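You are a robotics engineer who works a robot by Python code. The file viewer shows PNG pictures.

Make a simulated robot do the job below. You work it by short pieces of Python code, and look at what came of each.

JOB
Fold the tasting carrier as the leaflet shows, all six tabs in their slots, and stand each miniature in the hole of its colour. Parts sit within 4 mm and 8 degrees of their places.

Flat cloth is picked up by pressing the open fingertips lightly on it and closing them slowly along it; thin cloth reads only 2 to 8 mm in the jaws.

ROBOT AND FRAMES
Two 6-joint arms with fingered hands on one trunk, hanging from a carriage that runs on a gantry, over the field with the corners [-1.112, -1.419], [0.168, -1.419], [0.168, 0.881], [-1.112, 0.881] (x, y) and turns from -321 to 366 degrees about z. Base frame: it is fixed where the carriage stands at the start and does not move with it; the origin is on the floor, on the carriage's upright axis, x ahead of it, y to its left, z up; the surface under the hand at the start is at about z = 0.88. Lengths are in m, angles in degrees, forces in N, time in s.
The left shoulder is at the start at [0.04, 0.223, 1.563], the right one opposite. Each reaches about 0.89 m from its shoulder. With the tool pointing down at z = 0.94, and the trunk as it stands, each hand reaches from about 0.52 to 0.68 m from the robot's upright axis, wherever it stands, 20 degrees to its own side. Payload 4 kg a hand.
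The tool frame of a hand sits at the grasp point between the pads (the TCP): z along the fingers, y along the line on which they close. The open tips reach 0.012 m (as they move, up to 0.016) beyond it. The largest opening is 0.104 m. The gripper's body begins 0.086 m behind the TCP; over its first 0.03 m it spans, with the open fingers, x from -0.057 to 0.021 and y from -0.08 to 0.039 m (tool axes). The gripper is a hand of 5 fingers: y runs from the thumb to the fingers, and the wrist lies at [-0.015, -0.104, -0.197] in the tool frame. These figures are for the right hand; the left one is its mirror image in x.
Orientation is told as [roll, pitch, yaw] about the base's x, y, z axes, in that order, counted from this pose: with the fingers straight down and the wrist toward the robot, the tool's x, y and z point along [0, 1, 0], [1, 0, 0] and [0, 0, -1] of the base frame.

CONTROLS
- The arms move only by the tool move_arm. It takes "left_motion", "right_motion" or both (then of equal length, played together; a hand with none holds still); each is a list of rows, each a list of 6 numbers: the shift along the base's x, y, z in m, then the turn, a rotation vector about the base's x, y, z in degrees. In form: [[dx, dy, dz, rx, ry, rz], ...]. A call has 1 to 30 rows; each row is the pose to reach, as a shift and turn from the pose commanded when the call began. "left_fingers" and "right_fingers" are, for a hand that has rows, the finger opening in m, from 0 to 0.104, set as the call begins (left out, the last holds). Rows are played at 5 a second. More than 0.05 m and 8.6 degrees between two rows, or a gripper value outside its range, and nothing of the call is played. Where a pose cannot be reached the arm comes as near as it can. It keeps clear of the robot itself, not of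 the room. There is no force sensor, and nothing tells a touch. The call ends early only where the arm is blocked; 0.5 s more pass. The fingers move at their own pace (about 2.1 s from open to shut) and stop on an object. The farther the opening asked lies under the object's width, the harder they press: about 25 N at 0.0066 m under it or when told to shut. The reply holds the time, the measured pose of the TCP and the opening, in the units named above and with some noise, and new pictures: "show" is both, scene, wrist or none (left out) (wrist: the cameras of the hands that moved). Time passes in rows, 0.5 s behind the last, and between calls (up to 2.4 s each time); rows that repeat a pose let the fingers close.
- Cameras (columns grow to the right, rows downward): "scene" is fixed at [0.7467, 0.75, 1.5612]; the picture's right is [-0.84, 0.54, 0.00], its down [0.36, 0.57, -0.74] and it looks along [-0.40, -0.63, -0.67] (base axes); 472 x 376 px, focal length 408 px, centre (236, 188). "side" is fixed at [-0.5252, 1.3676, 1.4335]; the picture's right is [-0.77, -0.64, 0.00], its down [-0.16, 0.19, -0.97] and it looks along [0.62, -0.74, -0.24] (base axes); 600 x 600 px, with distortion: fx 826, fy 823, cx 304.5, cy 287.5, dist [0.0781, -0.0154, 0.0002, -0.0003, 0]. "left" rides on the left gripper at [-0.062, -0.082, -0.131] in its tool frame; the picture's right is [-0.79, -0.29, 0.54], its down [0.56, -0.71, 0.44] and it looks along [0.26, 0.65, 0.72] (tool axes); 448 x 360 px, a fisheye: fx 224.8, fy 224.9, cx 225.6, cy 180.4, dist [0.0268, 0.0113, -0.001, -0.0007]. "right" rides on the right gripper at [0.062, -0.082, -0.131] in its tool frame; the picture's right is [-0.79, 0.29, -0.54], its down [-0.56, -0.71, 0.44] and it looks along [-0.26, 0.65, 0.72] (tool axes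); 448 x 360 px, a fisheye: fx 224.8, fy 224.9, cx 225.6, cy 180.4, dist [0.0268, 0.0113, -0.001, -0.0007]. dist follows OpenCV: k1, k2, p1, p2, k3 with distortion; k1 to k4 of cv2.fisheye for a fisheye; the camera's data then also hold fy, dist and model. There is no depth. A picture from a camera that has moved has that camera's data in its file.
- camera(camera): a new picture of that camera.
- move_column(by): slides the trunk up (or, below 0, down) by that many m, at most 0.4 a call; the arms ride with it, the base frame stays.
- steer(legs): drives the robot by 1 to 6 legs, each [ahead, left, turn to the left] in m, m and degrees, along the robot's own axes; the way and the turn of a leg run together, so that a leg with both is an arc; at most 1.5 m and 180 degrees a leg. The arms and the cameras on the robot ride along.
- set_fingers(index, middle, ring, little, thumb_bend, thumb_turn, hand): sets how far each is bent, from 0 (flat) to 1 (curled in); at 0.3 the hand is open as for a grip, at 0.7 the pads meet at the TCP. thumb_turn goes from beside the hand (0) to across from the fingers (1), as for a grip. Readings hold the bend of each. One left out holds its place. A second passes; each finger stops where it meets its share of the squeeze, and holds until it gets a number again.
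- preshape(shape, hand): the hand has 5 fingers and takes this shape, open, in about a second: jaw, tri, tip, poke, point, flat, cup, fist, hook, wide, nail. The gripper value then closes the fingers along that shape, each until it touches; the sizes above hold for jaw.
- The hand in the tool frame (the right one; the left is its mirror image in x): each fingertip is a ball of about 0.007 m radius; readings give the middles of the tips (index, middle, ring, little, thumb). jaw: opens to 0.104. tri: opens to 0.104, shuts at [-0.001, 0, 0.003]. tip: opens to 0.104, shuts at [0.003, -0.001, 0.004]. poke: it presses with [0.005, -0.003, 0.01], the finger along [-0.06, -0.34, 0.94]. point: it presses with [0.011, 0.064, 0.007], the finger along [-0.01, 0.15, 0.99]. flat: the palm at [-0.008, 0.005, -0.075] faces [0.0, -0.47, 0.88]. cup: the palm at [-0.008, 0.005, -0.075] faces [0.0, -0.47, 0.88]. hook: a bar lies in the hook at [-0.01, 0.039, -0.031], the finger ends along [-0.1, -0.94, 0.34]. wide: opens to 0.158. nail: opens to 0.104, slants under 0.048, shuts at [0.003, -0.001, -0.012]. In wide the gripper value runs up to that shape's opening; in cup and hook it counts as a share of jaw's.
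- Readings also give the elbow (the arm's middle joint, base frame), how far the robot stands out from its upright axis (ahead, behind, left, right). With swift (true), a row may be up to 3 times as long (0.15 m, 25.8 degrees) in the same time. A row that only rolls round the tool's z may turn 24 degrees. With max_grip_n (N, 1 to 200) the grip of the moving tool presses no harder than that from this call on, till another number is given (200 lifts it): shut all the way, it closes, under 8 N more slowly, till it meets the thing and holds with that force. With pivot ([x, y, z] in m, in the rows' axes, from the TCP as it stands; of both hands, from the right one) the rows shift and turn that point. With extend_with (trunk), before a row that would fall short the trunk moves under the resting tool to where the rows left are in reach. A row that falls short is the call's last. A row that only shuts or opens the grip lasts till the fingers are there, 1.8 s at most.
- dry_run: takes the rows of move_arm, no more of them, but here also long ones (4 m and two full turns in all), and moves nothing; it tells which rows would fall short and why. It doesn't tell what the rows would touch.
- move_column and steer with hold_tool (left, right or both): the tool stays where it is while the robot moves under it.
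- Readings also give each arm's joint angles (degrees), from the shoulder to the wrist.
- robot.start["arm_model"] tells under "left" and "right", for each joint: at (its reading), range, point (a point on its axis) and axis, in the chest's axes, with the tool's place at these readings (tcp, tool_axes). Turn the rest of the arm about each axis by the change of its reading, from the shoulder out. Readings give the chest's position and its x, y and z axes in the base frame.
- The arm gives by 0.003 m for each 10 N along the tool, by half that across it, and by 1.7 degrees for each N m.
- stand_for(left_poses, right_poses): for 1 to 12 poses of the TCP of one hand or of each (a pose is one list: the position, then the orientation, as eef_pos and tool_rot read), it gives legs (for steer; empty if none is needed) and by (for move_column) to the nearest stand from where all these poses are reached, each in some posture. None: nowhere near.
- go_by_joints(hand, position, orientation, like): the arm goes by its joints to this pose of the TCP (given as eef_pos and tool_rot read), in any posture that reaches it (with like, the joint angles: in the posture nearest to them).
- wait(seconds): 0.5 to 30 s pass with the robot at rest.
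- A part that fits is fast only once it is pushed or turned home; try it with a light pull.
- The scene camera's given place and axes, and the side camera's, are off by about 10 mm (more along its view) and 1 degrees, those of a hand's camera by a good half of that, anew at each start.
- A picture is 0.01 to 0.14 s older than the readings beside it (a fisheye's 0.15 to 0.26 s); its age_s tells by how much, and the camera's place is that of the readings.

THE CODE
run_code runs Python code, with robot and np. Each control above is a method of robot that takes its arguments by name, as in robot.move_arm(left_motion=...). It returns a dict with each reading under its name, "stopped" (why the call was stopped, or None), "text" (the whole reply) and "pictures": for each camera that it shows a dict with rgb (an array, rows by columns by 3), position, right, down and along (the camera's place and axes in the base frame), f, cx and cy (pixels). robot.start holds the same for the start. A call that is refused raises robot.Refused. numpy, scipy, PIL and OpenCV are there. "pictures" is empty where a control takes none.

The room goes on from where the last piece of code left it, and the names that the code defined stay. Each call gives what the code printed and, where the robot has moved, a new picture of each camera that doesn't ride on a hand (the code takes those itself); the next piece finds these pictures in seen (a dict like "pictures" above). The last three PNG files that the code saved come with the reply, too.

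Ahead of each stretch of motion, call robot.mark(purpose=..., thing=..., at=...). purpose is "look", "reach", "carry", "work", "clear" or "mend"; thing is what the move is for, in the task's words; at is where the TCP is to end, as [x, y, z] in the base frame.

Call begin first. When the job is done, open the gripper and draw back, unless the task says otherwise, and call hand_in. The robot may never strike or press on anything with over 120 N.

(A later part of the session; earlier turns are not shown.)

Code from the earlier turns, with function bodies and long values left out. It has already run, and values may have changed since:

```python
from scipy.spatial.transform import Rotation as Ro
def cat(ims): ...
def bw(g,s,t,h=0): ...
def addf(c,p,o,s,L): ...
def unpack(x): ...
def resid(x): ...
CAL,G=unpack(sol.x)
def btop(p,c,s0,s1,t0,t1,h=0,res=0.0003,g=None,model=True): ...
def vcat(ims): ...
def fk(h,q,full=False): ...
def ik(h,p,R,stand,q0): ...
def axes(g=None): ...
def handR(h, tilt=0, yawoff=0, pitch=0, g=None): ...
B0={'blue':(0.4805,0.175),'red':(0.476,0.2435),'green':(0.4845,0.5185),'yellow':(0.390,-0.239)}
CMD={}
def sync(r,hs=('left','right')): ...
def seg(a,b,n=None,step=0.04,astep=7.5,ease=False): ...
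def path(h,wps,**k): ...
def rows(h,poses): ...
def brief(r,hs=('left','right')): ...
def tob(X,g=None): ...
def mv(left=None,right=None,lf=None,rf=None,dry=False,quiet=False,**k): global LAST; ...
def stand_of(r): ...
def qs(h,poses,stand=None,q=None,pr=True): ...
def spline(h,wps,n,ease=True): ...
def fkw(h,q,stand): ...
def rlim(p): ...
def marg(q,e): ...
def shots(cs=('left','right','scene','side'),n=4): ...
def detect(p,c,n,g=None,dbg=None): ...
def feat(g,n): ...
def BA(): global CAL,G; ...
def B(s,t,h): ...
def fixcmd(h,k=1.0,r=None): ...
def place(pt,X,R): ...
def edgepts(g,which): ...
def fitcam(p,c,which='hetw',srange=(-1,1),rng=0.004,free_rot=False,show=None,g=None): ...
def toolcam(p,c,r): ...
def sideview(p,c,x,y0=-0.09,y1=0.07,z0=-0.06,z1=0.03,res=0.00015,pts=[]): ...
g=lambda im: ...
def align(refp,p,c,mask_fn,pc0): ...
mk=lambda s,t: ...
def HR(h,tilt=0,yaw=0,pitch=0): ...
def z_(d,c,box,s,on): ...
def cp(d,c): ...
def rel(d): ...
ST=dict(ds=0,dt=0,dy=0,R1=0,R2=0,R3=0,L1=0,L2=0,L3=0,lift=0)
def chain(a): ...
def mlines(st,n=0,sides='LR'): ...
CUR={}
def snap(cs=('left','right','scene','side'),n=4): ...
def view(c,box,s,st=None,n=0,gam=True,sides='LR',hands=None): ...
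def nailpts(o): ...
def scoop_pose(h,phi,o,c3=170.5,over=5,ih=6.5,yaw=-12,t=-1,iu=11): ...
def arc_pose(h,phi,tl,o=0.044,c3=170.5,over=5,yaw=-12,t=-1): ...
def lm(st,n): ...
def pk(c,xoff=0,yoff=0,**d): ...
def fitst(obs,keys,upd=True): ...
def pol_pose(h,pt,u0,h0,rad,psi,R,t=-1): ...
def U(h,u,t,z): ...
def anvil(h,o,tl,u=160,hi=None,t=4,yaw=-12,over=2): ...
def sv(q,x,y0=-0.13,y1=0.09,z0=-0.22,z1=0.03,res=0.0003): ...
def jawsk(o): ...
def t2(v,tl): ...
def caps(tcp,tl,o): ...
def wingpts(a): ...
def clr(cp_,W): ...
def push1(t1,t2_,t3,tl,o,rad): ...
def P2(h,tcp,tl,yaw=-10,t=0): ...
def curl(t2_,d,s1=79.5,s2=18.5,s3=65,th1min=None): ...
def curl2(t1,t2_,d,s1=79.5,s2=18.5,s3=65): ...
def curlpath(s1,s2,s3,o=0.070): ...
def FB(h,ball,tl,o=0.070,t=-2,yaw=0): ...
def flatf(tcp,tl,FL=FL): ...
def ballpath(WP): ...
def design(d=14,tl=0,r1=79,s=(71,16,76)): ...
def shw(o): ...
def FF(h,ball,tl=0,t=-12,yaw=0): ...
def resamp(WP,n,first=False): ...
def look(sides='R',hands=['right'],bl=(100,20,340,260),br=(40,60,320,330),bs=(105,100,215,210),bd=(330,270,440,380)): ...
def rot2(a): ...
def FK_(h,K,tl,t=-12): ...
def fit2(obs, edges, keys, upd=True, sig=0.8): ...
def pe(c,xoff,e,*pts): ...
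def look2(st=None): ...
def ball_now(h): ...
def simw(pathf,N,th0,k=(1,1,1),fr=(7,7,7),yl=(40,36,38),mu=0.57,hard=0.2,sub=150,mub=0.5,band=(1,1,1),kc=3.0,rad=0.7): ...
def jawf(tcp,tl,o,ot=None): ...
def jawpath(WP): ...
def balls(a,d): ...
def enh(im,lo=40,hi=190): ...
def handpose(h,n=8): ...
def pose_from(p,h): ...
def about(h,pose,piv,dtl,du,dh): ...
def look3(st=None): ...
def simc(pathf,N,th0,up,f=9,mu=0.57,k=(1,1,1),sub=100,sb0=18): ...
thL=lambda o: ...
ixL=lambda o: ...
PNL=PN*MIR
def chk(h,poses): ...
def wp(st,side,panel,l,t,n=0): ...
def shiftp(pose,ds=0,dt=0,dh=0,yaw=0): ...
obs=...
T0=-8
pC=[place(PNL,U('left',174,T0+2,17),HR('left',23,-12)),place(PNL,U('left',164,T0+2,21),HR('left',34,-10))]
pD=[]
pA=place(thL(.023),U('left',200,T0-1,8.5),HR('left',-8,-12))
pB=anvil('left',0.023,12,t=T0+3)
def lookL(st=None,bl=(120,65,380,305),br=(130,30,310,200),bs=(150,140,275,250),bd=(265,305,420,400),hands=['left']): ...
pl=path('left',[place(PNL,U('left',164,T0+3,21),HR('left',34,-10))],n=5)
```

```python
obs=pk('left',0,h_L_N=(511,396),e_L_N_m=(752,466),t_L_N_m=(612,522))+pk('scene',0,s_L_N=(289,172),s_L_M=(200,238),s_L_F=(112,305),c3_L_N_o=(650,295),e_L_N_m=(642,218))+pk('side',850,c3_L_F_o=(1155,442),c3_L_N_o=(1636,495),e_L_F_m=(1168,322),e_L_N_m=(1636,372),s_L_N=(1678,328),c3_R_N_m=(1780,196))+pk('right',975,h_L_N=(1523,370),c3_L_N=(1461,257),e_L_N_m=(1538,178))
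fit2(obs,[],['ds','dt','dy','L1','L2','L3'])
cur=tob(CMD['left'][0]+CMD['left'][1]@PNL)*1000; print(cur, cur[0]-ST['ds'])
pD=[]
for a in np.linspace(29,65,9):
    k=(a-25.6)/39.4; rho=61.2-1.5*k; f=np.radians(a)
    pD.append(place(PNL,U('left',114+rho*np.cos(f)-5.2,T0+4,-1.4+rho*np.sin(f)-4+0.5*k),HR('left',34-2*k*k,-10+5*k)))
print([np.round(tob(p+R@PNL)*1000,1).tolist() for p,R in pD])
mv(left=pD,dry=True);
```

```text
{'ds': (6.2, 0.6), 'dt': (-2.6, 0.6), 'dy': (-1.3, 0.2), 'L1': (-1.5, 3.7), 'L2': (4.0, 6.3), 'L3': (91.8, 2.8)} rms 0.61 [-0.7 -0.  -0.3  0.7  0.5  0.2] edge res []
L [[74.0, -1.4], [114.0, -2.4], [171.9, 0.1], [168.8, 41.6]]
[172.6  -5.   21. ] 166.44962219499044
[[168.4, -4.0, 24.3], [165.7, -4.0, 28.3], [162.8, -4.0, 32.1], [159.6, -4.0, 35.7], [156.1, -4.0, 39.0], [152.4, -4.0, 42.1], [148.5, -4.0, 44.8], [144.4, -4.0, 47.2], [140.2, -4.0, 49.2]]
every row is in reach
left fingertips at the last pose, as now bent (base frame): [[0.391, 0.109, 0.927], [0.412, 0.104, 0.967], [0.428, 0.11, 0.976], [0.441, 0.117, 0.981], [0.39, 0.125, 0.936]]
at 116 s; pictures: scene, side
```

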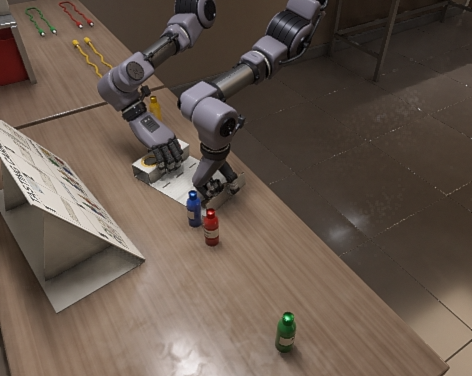

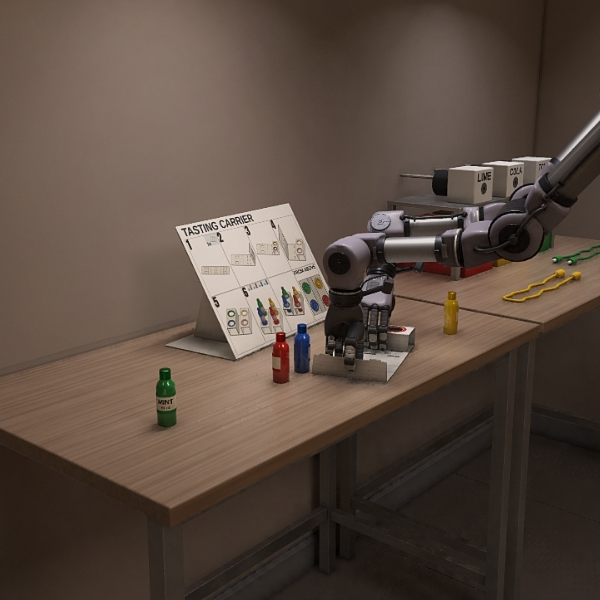

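```python
ST.update(ds=6.8)
pD=[]
for a in np.linspace(26,67,10):
    k=(a-22)/45; rho=61-1.3*k; f=np.radians(a)
    pD.append(place(PNL,U('left',114+rho*np.cos(f)-4.5,T0+4,-1.4+rho*np.sin(f)-0.8-2*k),HR('left',34-2*k*k,-10+5*k)))
d=mv(left=pD,dry=True)
if 'every row' in d['text']:
    robot.mark(purpose='work',thing='left wing: bend the middle crease',at=[float(v) for v in pD[-1][0]])
    r=mv(left=pD)
    ST.update(L1=0,L2=44,L3=90)
    snap(n=6); lookL(ST)
```

```text
every row is in reach
left fingertips at the last pose, as now bent (base frame): [[0.392, 0.109, 0.928], [0.412, 0.103, 0.969], [0.428, 0.109, 0.977], [0.441, 0.117, 0.982], [0.39, 0.124, 0.937]]
t 118.3 stopped None chest [-0.0459, -0.2147, 1.452]
  ! left joints allow a turn about the tool's z of: [30.0, 0.0]
left stz [151.7  -1.4  38.7] err [ 5.8  0.1 -0.5] [ 0.6 -0.1  0.5] open 0.0005 nail [0.76, 1.0, 1.0, 1.0, 0.52, 1.0] q [30.8, -15.9, 0.0, 56.9, -9.4, -87.3, -75.8]
   tips [[141.5, -6.3, 48.2], [122.7, 11.7, 89.4], [123.6, 28.5, 97.2], [123.9, 44.1, 103.2], [154.4, -1.2, 55.0]]
at 118 s; pictures: scene, side, a.png, b.png
```

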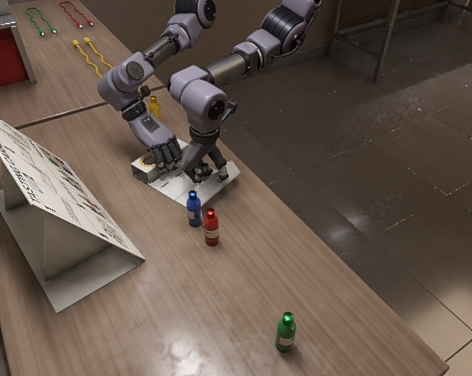

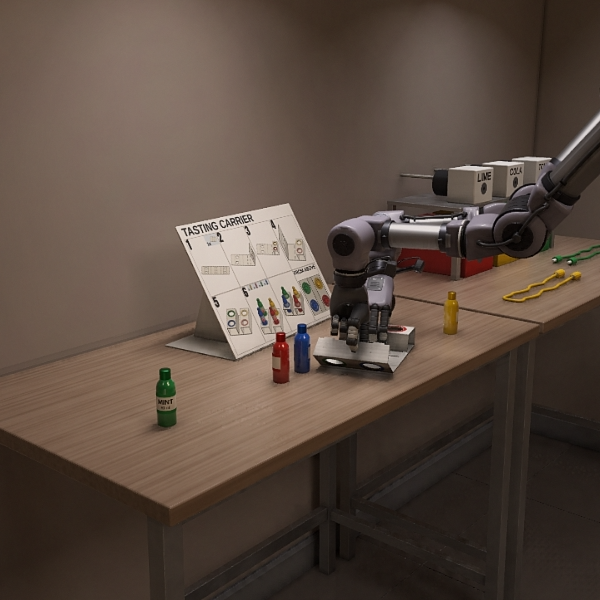

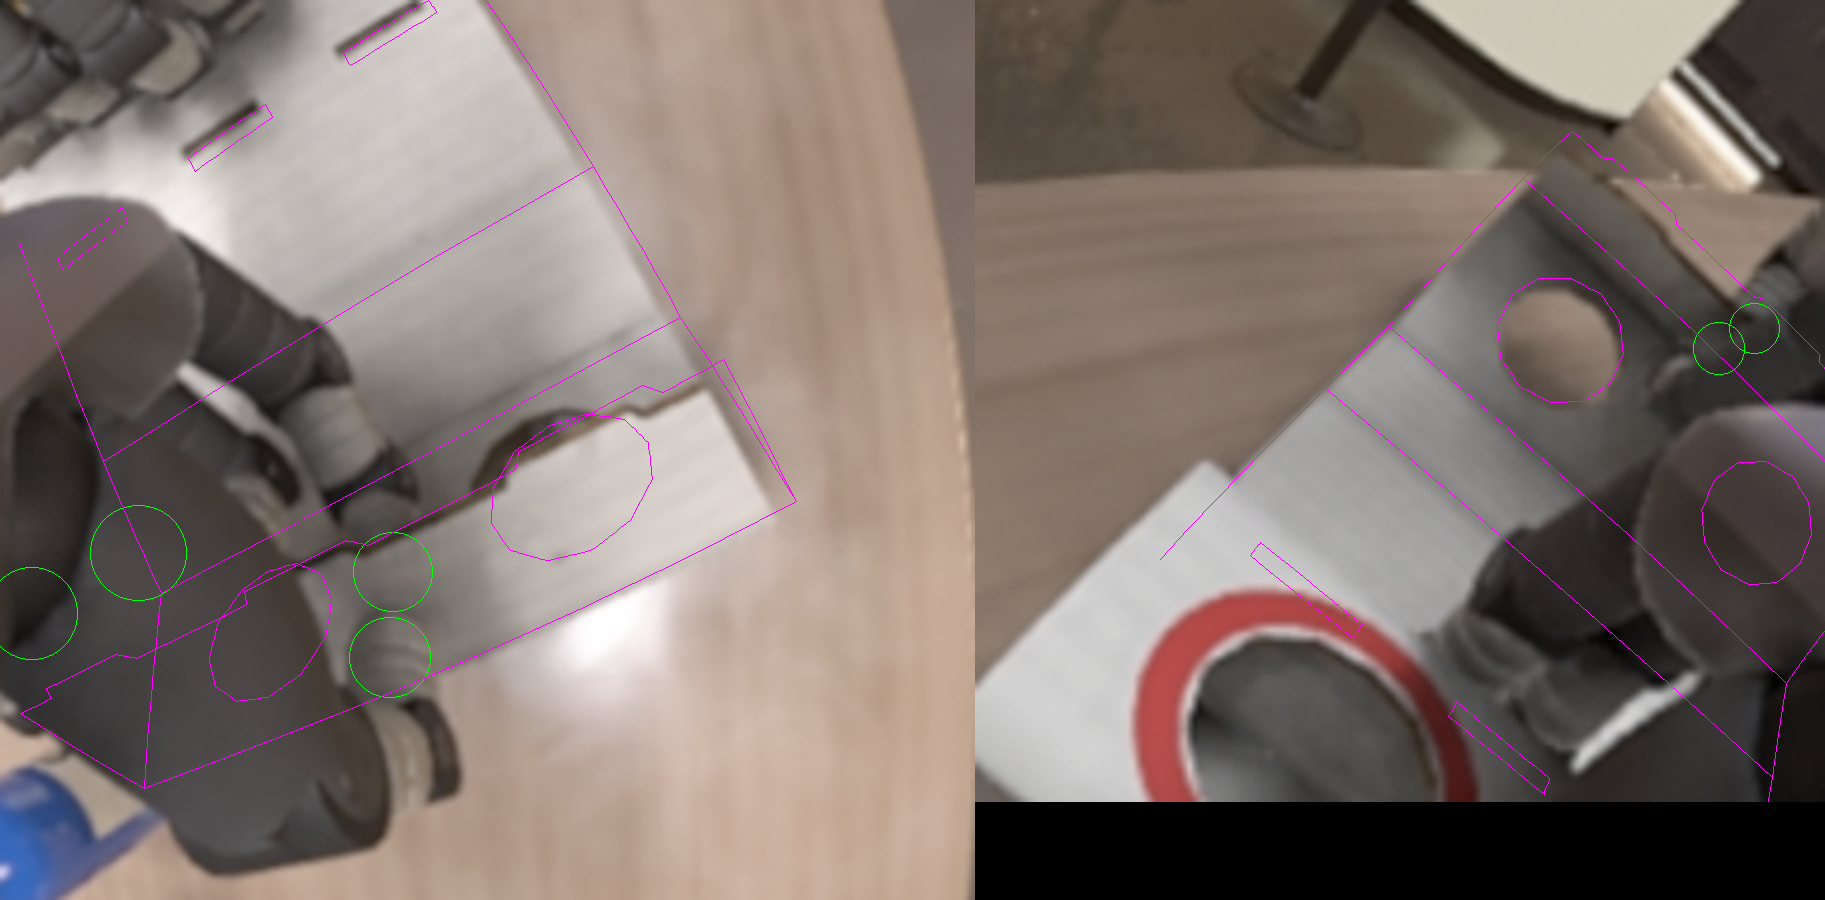

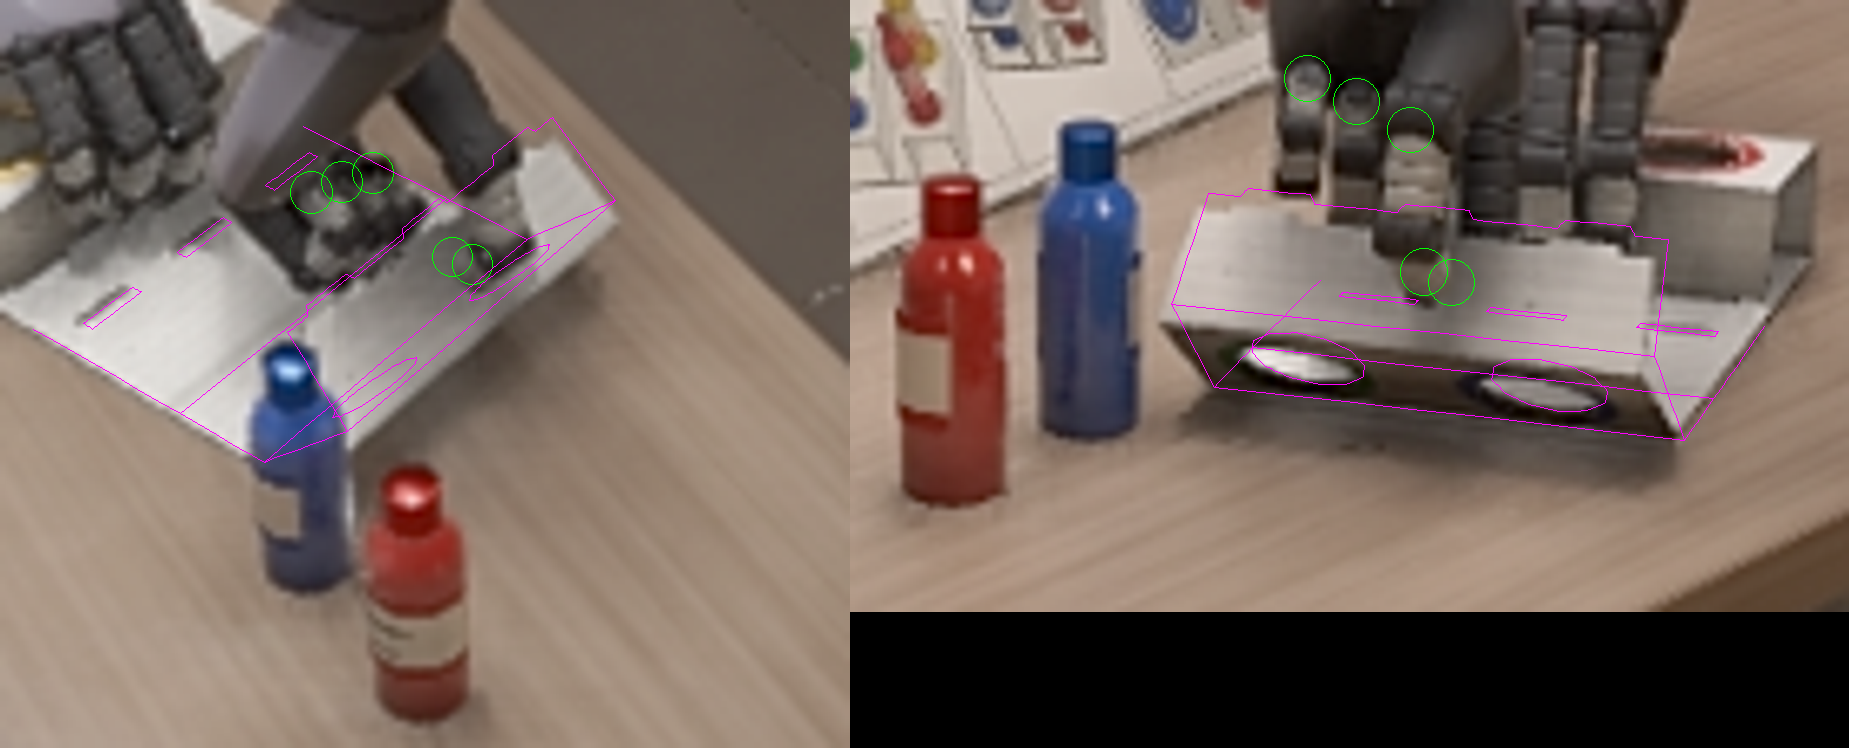

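```python
fixcmd('left',0.8)
pl=spline('left',[(U('left',143,-2,60),HR('left',22,-5)),(U('left',160,-3,90),HR('left',8,-7)),(U('left',208,-3,92),HR('left',-14,-9))],9)
pl=[CMD['left']]+pl
print([np.round(tob(p)*1000).tolist() for p,R in pl])
d=mv(left=pl,dry=True)
if 'every row' in d['text']:
    robot.mark(purpose='reach',thing='left wing, from outside',at=[float(v) for v in pl[-1][0]])
    r=mv(left=pl,lf=0.052,max_grip_n=200)
    r=robot.preshape(shape='jaw',hand='left'); LAST=r; brief(r)
    ST.update(L1=0,L2=15,L3=66)
    snap(n=6); lookL(None,bl=(150,90,400,320),bs=(125,130,275,250))
```

```text
[[151.0, -1.0, 39.0], [149.0, -2.0, 47.0], [149.0, -2.0, 57.0], [153.0, -2.0, 70.0], [160.0, -3.0, 83.0], [170.0, -3.0, 92.0], [182.0, -3.0, 96.0], [194.0, -3.0, 96.0], [206.0, -3.0, 94.0], [215.0, -3.0, 92.0]]
every row is in reach
left fingertips at the last pose, as now bent (base frame): [[0.36, 0.18, 0.986], [0.365, 0.202, 1.029], [0.377, 0.215, 1.035], [0.389, 0.226, 1.039], [0.358, 0.195, 0.981]]
t 122.3 stopped None chest [-0.046, -0.2151, 1.452]
  ! left joints allow a turn about the tool's z of: [90.0, -110.0]
left stz [211.9  -4.2  90.2] err [-2.9 -1.2 -1.8] [0.  0.1 0.1] open 0.0517 nail [0.57, 0.93, 0.95, 0.96, 0.38, 1.0] q [24.4, 12.8, 0.0, 75.6, 62.4, -91.8, -78.1]
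   tips [[181.8, -9.0, 107.1], [228.5, 3.3, 135.0], [236.2, 18.7, 142.6], [242.0, 34.0, 147.9], [246.8, -10.2, 92.4]]
t 123.2 stopped None chest [-0.046, -0.215, 1.452]
left stz [211.7  -4.2  89.9] err [-3.1 -1.2 -2.1] [0.1 0.2 0.1] open 0.096 jaw [0.32, 0.34, 0.36, 0.41, 0.29, 0.98] q [24.4, 12.7, 0.0, 75.6, 62.2, -91.9, -78.1]
   tips [[155.0, -6.3, 99.0], [160.6, 13.2, 99.0], [167.3, 33.2, 99.6], [179.6, 55.2, 113.1], [266.8, -13.5, 73.9]]
right stz [-35.8 -12.4  12.9] err [-0.1  0.3 -0.9] [-0.1  0.2  0.1] open 0.0565 jaw [0.49, 0.5, 0.52, 0.53, 0.47, 1.0] q [30.9, -13.3, 0.0, 53.8, 27.9, -83.9, -89.2]
   tips [[-2.4, -23.8, 10.4], [-0.6, -3.9, 10.0], [-3.1, 14.8, 14.2], [-4.3, 35.2, 26.4], [-74.6, -9.9, 8.2]]
at 131 s; pictures: scene, side, a.png, b.png
```

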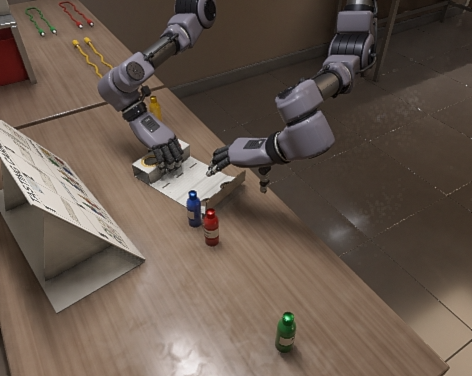

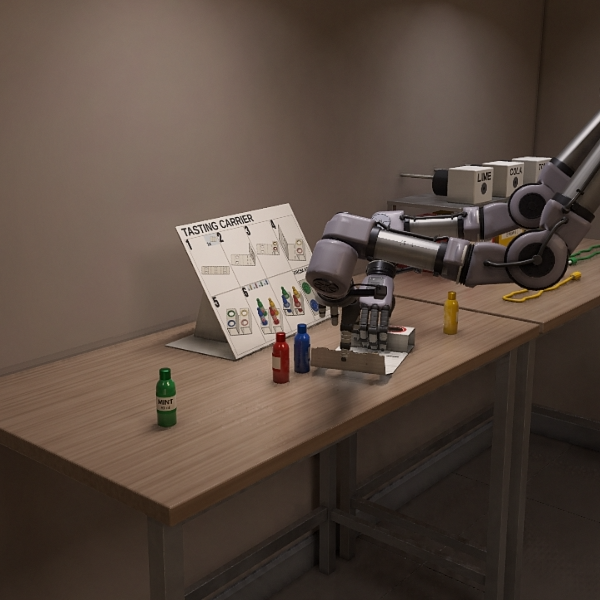

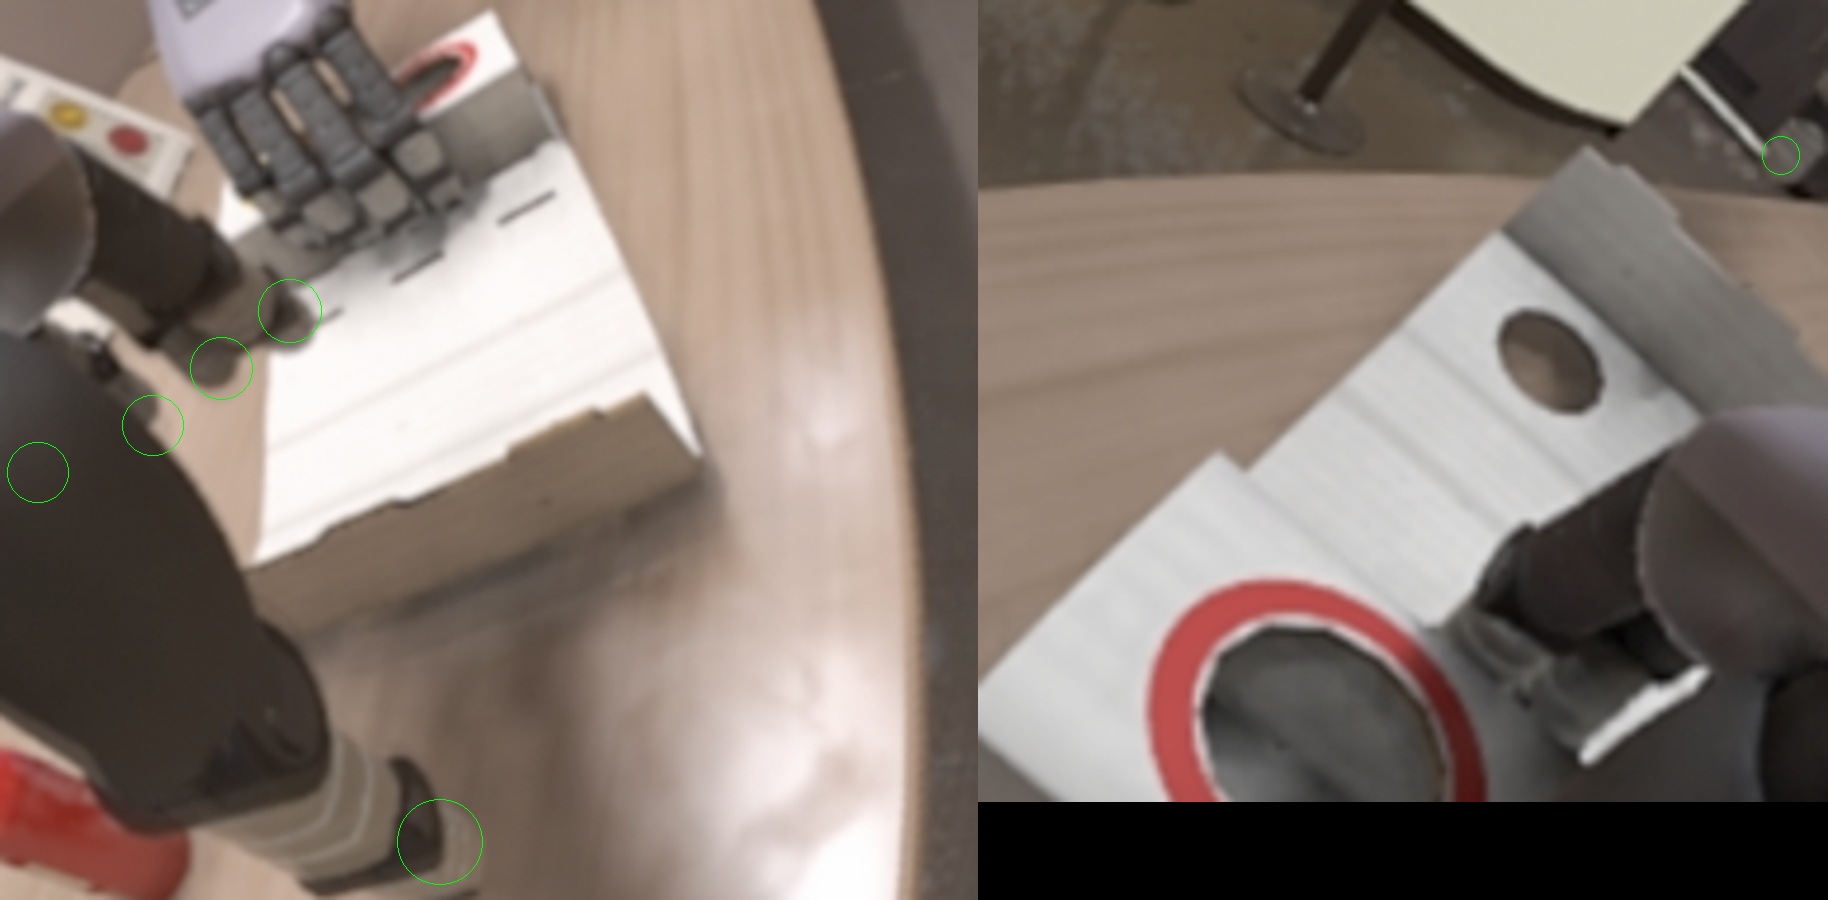

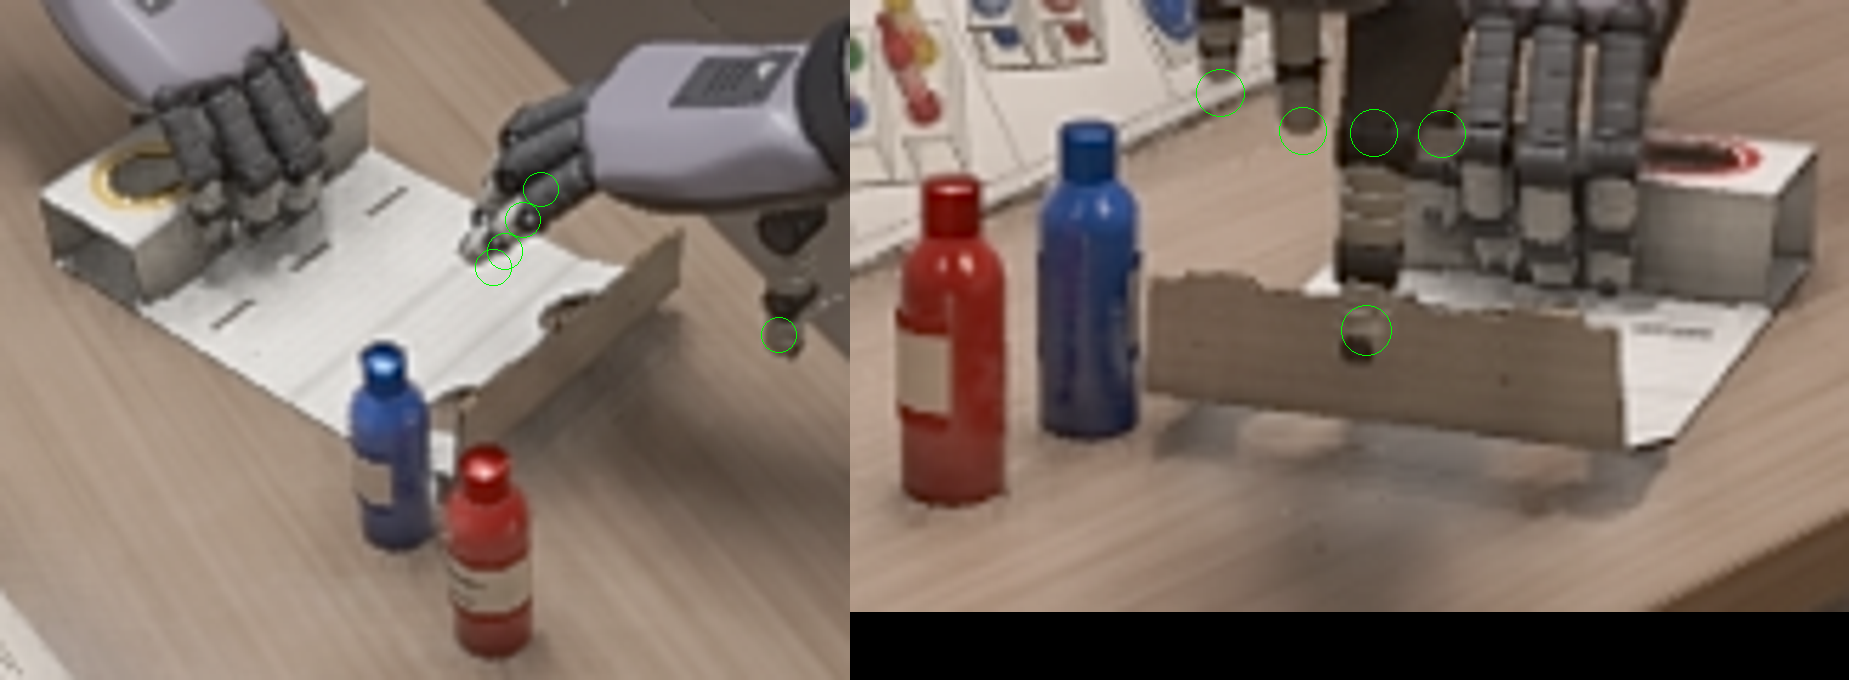

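```python
obs=pk('left',0,e_L_N_m=(645,393),c3_L_N_o=(703,460),s_L_N=(527,208),s_L_M=(418,268),c2_R_N_o=(493,8))+pk('right',978,h_L_N=(1551,361),c3_L_N=(1500,232),e_L_N=(1587,146),c3_R_N_o=(1220,450))+pk('scene',0,s_L_N=(386,202),s_L_M=(309,257),s_L_F=(233,315),e_L_N_m=(682,232),c3_L_N_o=(680,285),c2_R_F_o=(40,197),c3_R_N_m=(367,86))+pk('side',850,c3_L_F_o=(1148,390),c3_L_N_o=(1625,448),e_L_F_m=(1152,280),e_L_N_m=(1618,325),s_L_N=(1672,331),c3_R_N_m=(1776,197))
fit2(obs,[],['ds','dt','dy','L1','L2','L3'])
print(np.round(tob(wp(ST,'L',3,0,75))*1000,1),np.round(tob(wp(ST,'L',2,40,75))*1000,1))
print(np.round(tob(pose_from(CUR['left'],'left')[0])*1000,1),np.round(tob(CMD['left'][0])*1000,1))
```

```text
{'ds': (7.8, 0.6), 'dt': (-1.3, 0.4), 'dy': (-2.4, 0.2), 'L1': (-5.6, 2.3), 'L2': (26.4, 3.9), 'L3': (61.2, 2.6)} rms 0.71 [ 0.7 -0.5  0.4  0.8  0.9  0.4] edge res []
L [[74.0, -1.4], [113.8, -5.3], [168.0, 15.3], [173.8, 56.5]]
[172.6  80.5  15.5] [155.8  79.8   9.1]
[213.2  -3.   91.1] [214.8  -3.   92. ]
at 131 s; pictures: none, as the robot has not moved
```

```python
print(G)
ST['L1']=0; fit2(obs,[],['ds','dt','dy','L2','L3'])
G_OLD=dict(G)
def rebase():
    c=B(ST['ds'],ST['dt'],0); k=[k for k in G if k.startswith('y')][0]
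    es0=axes(G)[0].copy(); a,b=wp(dict(ST,pi=0,ro=0),'L',0,0,0,0),wp(dict(ST,pi=0,ro=0),'L',0,70,0,0); e=(b-a)/np.linalg.norm(b-a)
    G['cx'],G['cy']=float(c[0]),float(c[1]); G[k]+=ST['dy']; ST.update(ds=0,dt=0,dy=0)
    print('axis check',np.round(axes(G)[0]-e,4),G)
```

```text
{'cx': np.float64(0.4479385157152287), 'cy': np.float64(-0.012556140438126981), 'z': np.float64(0.8818712143972658), 'yaw': np.float64(0.38834433898451604), 'W': 0.075, 's0': np.float64(0.016265311719227134), 'c1': np.float64(0.07375815937849307), 'c2': np.float64(0.11409617944718946), 'c3': np.float64(0.17199379855888572), 'e': np.float64(0.20952551336743971), 'th': np.float64(0.03792389310619864), 'ts': np.float64(0.049922276289154306), 'aR': np.float64(0.018499607142620958), 'aL': np.float64(-0.02902741330873988), 'Wc': 0.072}
{'ds': (7.4, 0.5), 'dt': (-1.4, 0.4), 'dy': (-2.3, 0.2), 'L2': (16.9, 0.5), 'L3': (66.3, 1.6)} rms 0.79 [ 0.8 -0.6  0.4  0.8  1.   0. ] edge res []
L [[74.0, -1.4], [114.0, -1.4], [169.5, 15.4], [174.4, 56.8]]
at 131 s; pictures: none, as the robot has not moved
```

```python
def rebase():
    c=B(ST['ds'],ST['dt'],0); a,b=wp(dict(ST,pi=0,ro=0),'L',0,0,0,0),wp(dict(ST,pi=0,ro=0),'L',0,70,0,0); e=(b-a)/np.linalg.norm(b-a)
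    G['cx'],G['cy']=float(c[0]),float(c[1]); G['yaw']=G['yaw']+np.radians(ST['dy']); ST.update(ds=0,dt=0,dy=0)
    print('axis check',np.round(axes(G)[0]-e,4),np.degrees(G['yaw']))
rebase()
print({k:np.round(tob(np.r_[v[:2],0.88])*1000,1) for k,v in B0.items()})
O1=0.070; PL=[]
for t1,t2_,rad in [(0,18,101),(4,24,98),(10,30,93),(18,33,88),(27,34,84),(36,34,81),(45,34,79),(55,33,77),(65,33,76),(75,33,74),(84,32,73),(92,32,72),(98,31,71)]:
    tl=np.interp(t1,[0,30,114],[-21,-26,-46]); o_=push1(t1,t2_,66,tl,O1,rad); PL.append((t1,tl,o_[0])); print(t1,round(tl),[np.round(v,1).tolist() for v in o_])
p0=PL[0][2]; TP=-3
app=[P2('left',p0+np.array([34,56]),-18,t=TP),P2('left',p0+np.array([17,24]),-21,t=TP),P2('left',p0+np.array([3,1]),-21,t=TP)]
print(np.round(tob(CMD['left'][0])*1000,1),np.round(tob(CMD['right'][0])*1000,1))
pl1=spline('left',app,12)
for p,R_ in pl1:
    b=tob(p)*1000; q=np.array([b[0],b[2]]); print(np.round(q,1),[round(clr(c,wingpts([0,17,66])[0]),1) for c in caps(q,-20,O1)])
pl2=[P2('left',q,tl,t=TP) for _,tl,q in PL[1:]]
ixR=np.array([0.0064,0.0047,0.0043])
upR=(U('right',44,-8,60),HR('right',-6,2))
prs=place(ixR,U('right',33,-6,40+7-4.5),HR('right',-27,0))
pr1=spline('right',[(U('right',44,-10,30),HR('right',-2,4)),upR],5)
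sv=CMD['right']; CMD['right']=upR
pr2=spline('right',[(prs[0]+[0,0,0.016],HR('right',-20,0)),(prs[0]+[0,0,0.007],prs[1]),prs],8); CMD['right']=sv
mv(left=pl1+pl2,right=pr1+pr2,dry=True);
```

```text
axis check [0. 0. 0.] 19.910573042839758
{'blue': array([157.9,  96.2,  -1.9]), 'red': array([223.8, 115.3,  -1.9]), 'green': array([479.5, 216.9,  -1.9]), 'yellow': array([-200.6, -129.9,   -1.9])}
0 -21 [[136.9, 23.2], [174.8, 4.8], 26.2, [96.1, 33.2], [173.5, 57.9]]
4 -22 [[132.9, 33.7], [170.7, 14.8], 35.6, [92.3, 44.1], [162.2, 70.1]]
10 -23 [[125.2, 46.5], [162.6, 27.0], 29.0, [84.7, 57.7], [146.4, 82.8]]
18 -24 [[115.7, 58.6], [152.6, 38.2], 24.2, [75.4, 70.7], [129.7, 93.1]]
27 -26 [[104.7, 70.5], [141.1, 49.2], 22.3, [64.8, 83.7], [112.7, 100.7]]
36 -27 [[93.3, 80.7], [129.0, 58.1], 20.3, [53.9, 95.1], [96.3, 105.5]]
45 -30 [[83.4, 88.0], [118.2, 64.1], 16.6, [44.6, 103.9], [79.3, 107.7]]
55 -32 [[73.1, 93.6], [106.8, 68.2], 13.8, [34.9, 111.1], [61.6, 107.6]]
65 -34 [[61.6, 98.5], [94.3, 71.8], 14.6, [24.3, 117.7], [42.8, 103.8]]
75 -37 [[50.5, 100.2], [82.1, 72.2], 18.1, [14.0, 120.9], [25.1, 96.7]]
84 -39 [[41.0, 100.7], [71.5, 71.6], 25.8, [5.2, 122.8], [11.2, 89.1]]
92 -41 [[32.6, 99.8], [62.1, 69.6], 34.8, [-2.4, 123.0], [-0.8, 79.4]]
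98 -42 [[27.2, 98.2], [55.9, 67.3], 39.3, [-7.2, 122.2], [-8.3, 72.5]]
[207.1 -10.1  92. ] [-43.6  -9.6  13.8]
[200.5  90.9] [57.5, 37.5]
[192.8  89.4] [49.6, 39.2]
[184.5  87.1] [41.1, 41.8]
[176.5  83.5] [32.4, 44.6]
[169.5  77.8] [24.6, 46.6]
[164.1  70. ] [19.4, 47.3]
[159.8  60.8] [16.2, 46.5]
[155.8  51.5] [13.4, 45.9]
[151.7  42.9] [10.4, 43.8]
[147.4  35.6] [7.0, 37.8]
[143.3  29.3] [3.2, 31.6]
[139.9  24.2] [-0.1, 26.5]
every row is in reach
left fingertips at the last pose, as now bent (base frame): [[0.445, -0.027, 1.013], [0.465, -0.019, 1.015], [0.482, -0.006, 1.018], [0.495, 0.019, 1.029], [0.411, 0.054, 0.938]]
right fingertips at the last pose, as now bent (base frame): [[0.438, -0.016, 0.937], [0.456, -0.01, 0.937], [0.475, -0.007, 0.939], [0.496, -0.007, 0.949], [0.469, -0.074, 0.905]]
at 133 s; pictures: scene, side
```

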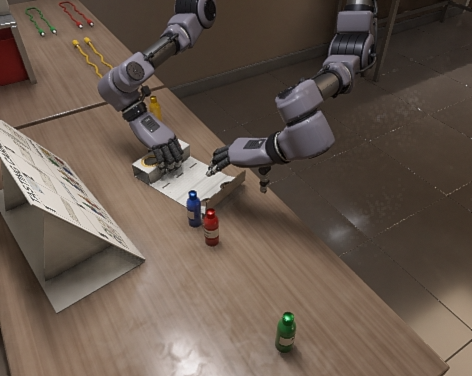

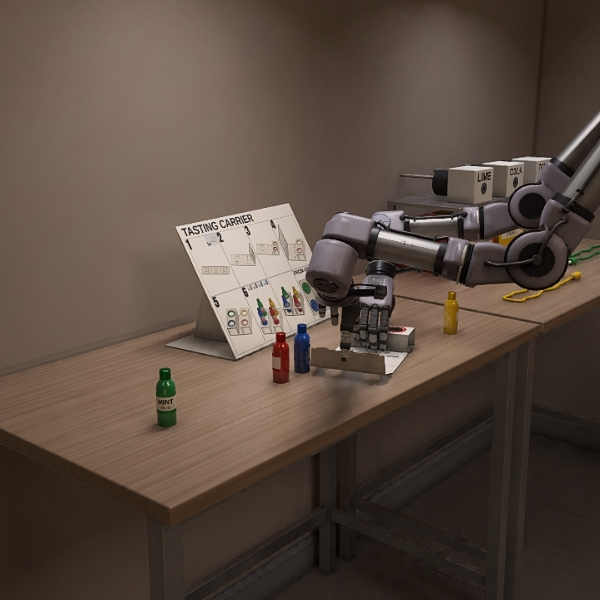

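```python
for i,(p,R_) in enumerate(pr2):
    o_=max(0,0.072-0.0495*(0.2*(i+1)+0.2)); print(round(o_,3),np.round(tob(p+R_@np.array([0,-(o_/2+0.0075),0.003]))*1000,1))
robot.mark(purpose='reach',thing='left wing from below (left thumb); top of the right tube (right hand, to hold the blank)',at=[float(v) for v in pl1[-1][0]])
r=mv(left=pl1[:5],right=pr1,lf=O1,rf=0.072,quiet=True)
pl1b=pl1[5:11]+[pl1[10]]*0
pl1b=spline('left',[pl1[7],pl1[10]],8)
r=mv(left=pl1b,right=pr2,rf=0.0)
snap(n=3); lookL(ST,bl=(120,60,400,330),bs=(125,130,275,250),hands=['left','right'])
```

```text
0.052 [-75.8  -5.3  51.9]
0.042 [-69.4  -3.6  50.9]
0.032 [-62.9  -1.8  50.5]
0.022 [-56.7  -0.3  51. ]
0.013 [-51.    0.4  52.7]
0.003 [-46.    0.6  54.2]
0 [-44.5   0.4  49.1]
0 [-44.5   0.4  38.1]
t 136.9 stopped None chest [-0.0447, -0.2158, 1.4547]
  ! left joints allow a turn about the tool's z of: [20.0, -90.0]
  ! right joints allow a turn about the tool's z of: [50.0, -20.0]
left stz [143.6  -2.4  26.9] err [ 0.3  0.7 -2.4] [ 0.6  0.3 -0. ] open 0.0734 jaw [0.43, 0.44, 0.43, 0.43, 0.41, 0.99] q [28.5, 6.9, 0.0, 56.4, 63.6, -84.0, -92.0]
   tips [[101.4, -4.7, 38.2], [105.2, 14.7, 37.8], [109.9, 33.7, 41.2], [118.4, 54.8, 53.1], [187.3, -8.8, 8.2]]
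right stz [-47.4   6.4  55.2] err [-8.3  6.  11. ] [-0.9 -0.8 -0.1] open 0.0263 jaw [0.66, 0.66, 0.66, 0.64, 0.52, 0.99] q [29.8, -3.5, 0.0, 57.3, 60.0, -84.6, -91.0]
   tips [[-33.5, -0.3, 56.9], [-34.3, 16.4, 57.3], [-36.5, 34.1, 61.4], [-38.6, 52.3, 74.0], [-67.9, 3.1, 45.2]]
at 141 s; pictures: scene, side, a.png, b.png
```

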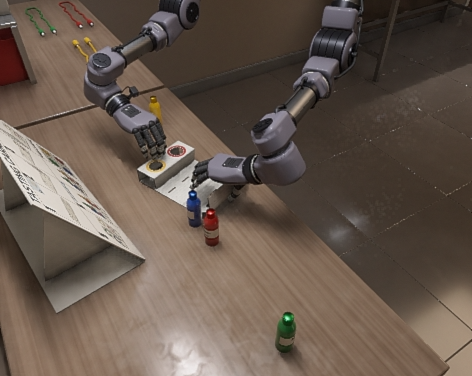

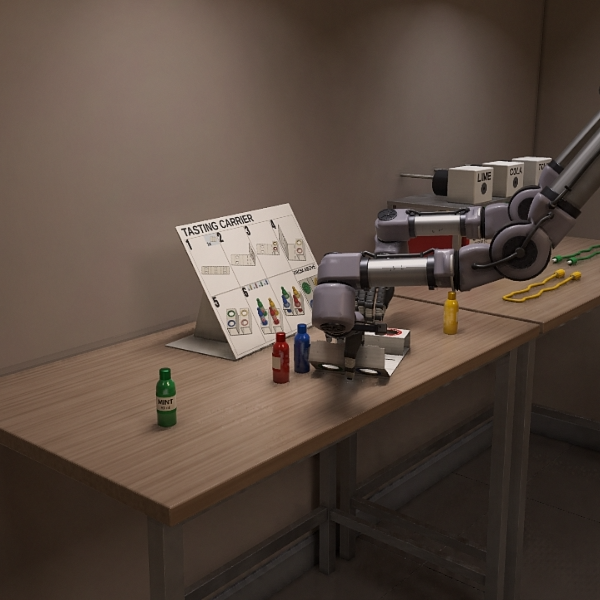

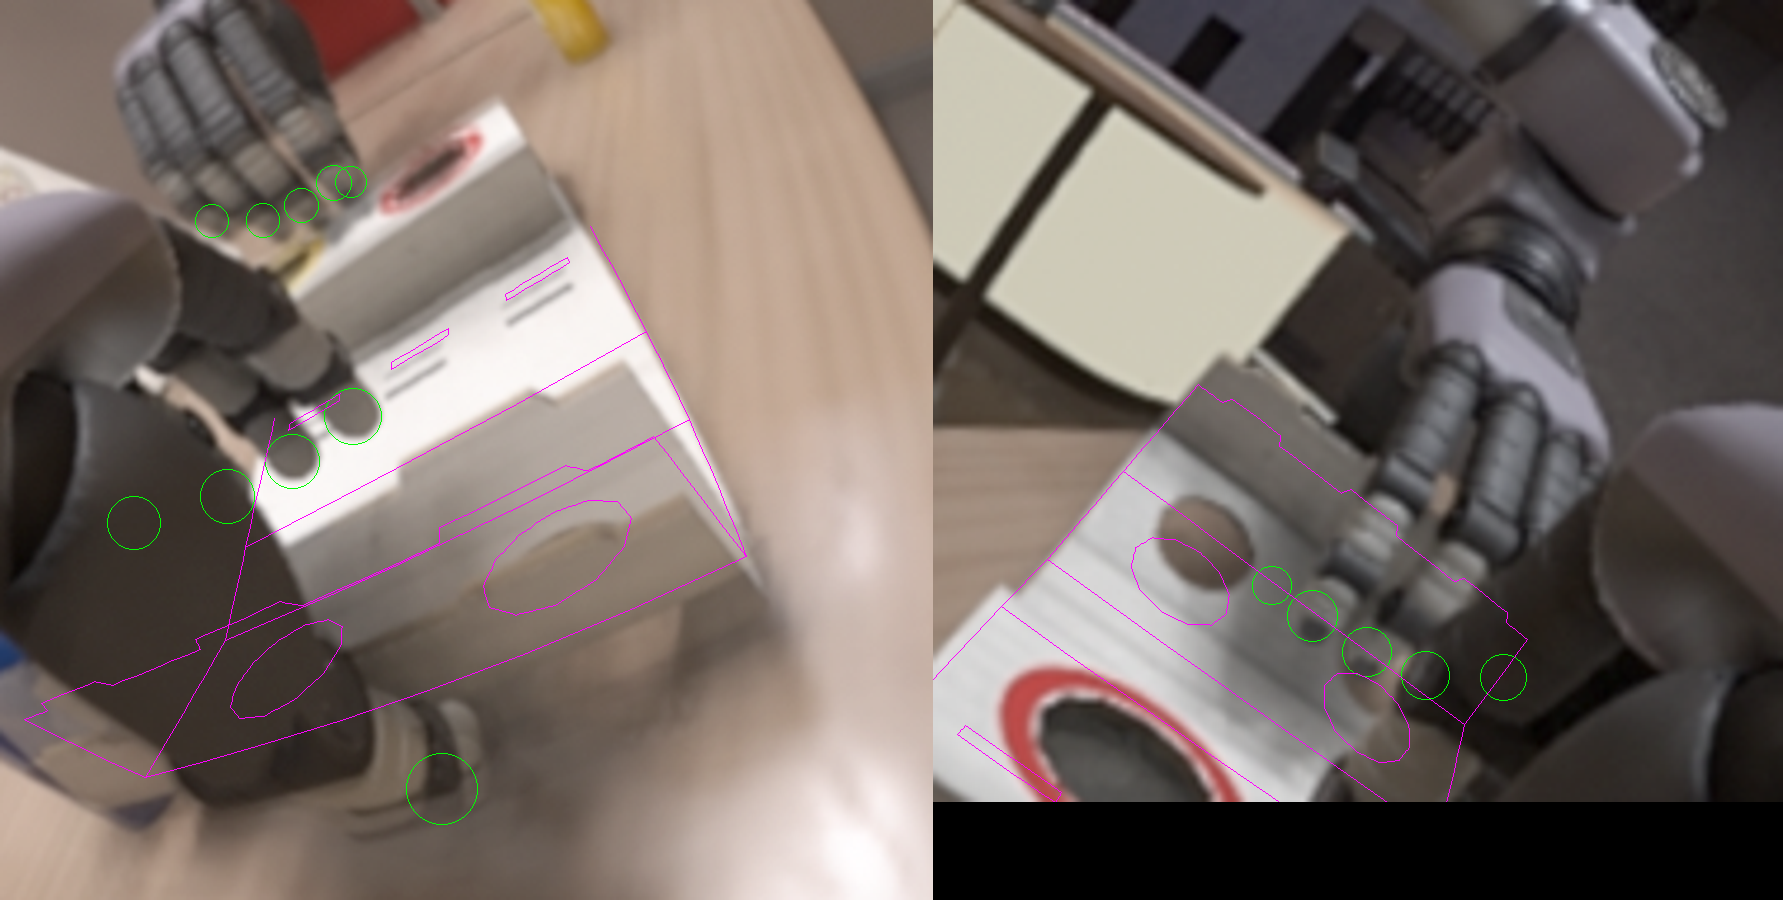

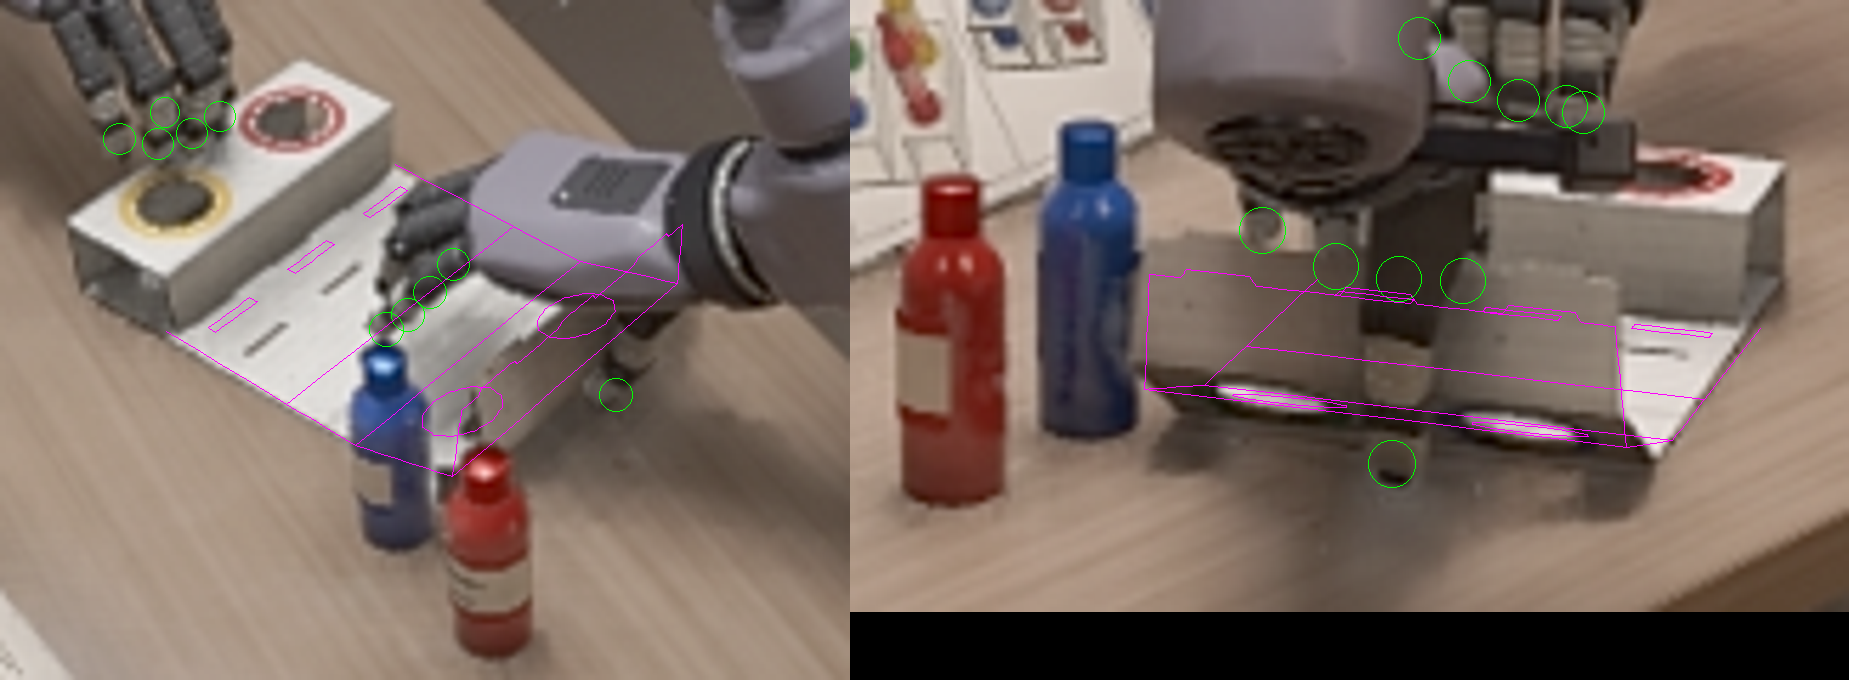

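```python
snap(n=3)
for h in('left','right'):
    p,R=pose_from(CUR[h],h); print(h,np.round(tob(p)*1000,1),np.round(tob(CMD[h][0])*1000,1),np.round(Ro.from_matrix(R@CMD[h][1].T).as_rotvec(degrees=True),1))
lookL(None,bl=(120,60,400,330),br=(100,60,330,330),bs=(125,130,275,250),hands=None)
print(robot.dry_run(right_motion=[[0,0,0,0,0,0]])['text'])
```

```text
left [1.418e+02 1.000e-01 2.920e+01] [143.3  -3.1  29.3] [0.1 0.1 0. ]
right [-44.4   4.6  50.7] [-39.1   0.4  44.2] [-0.1 -0.6 -0.2]
every row is in reach
right fingertips at the last pose, as now bent (base frame): [[0.45, -0.041, 0.924], [0.465, -0.034, 0.925], [0.481, -0.032, 0.925], [0.5, -0.031, 0.937], [0.461, -0.052, 0.92]]
at 148 s; pictures: scene, side, a.png, b.png
```

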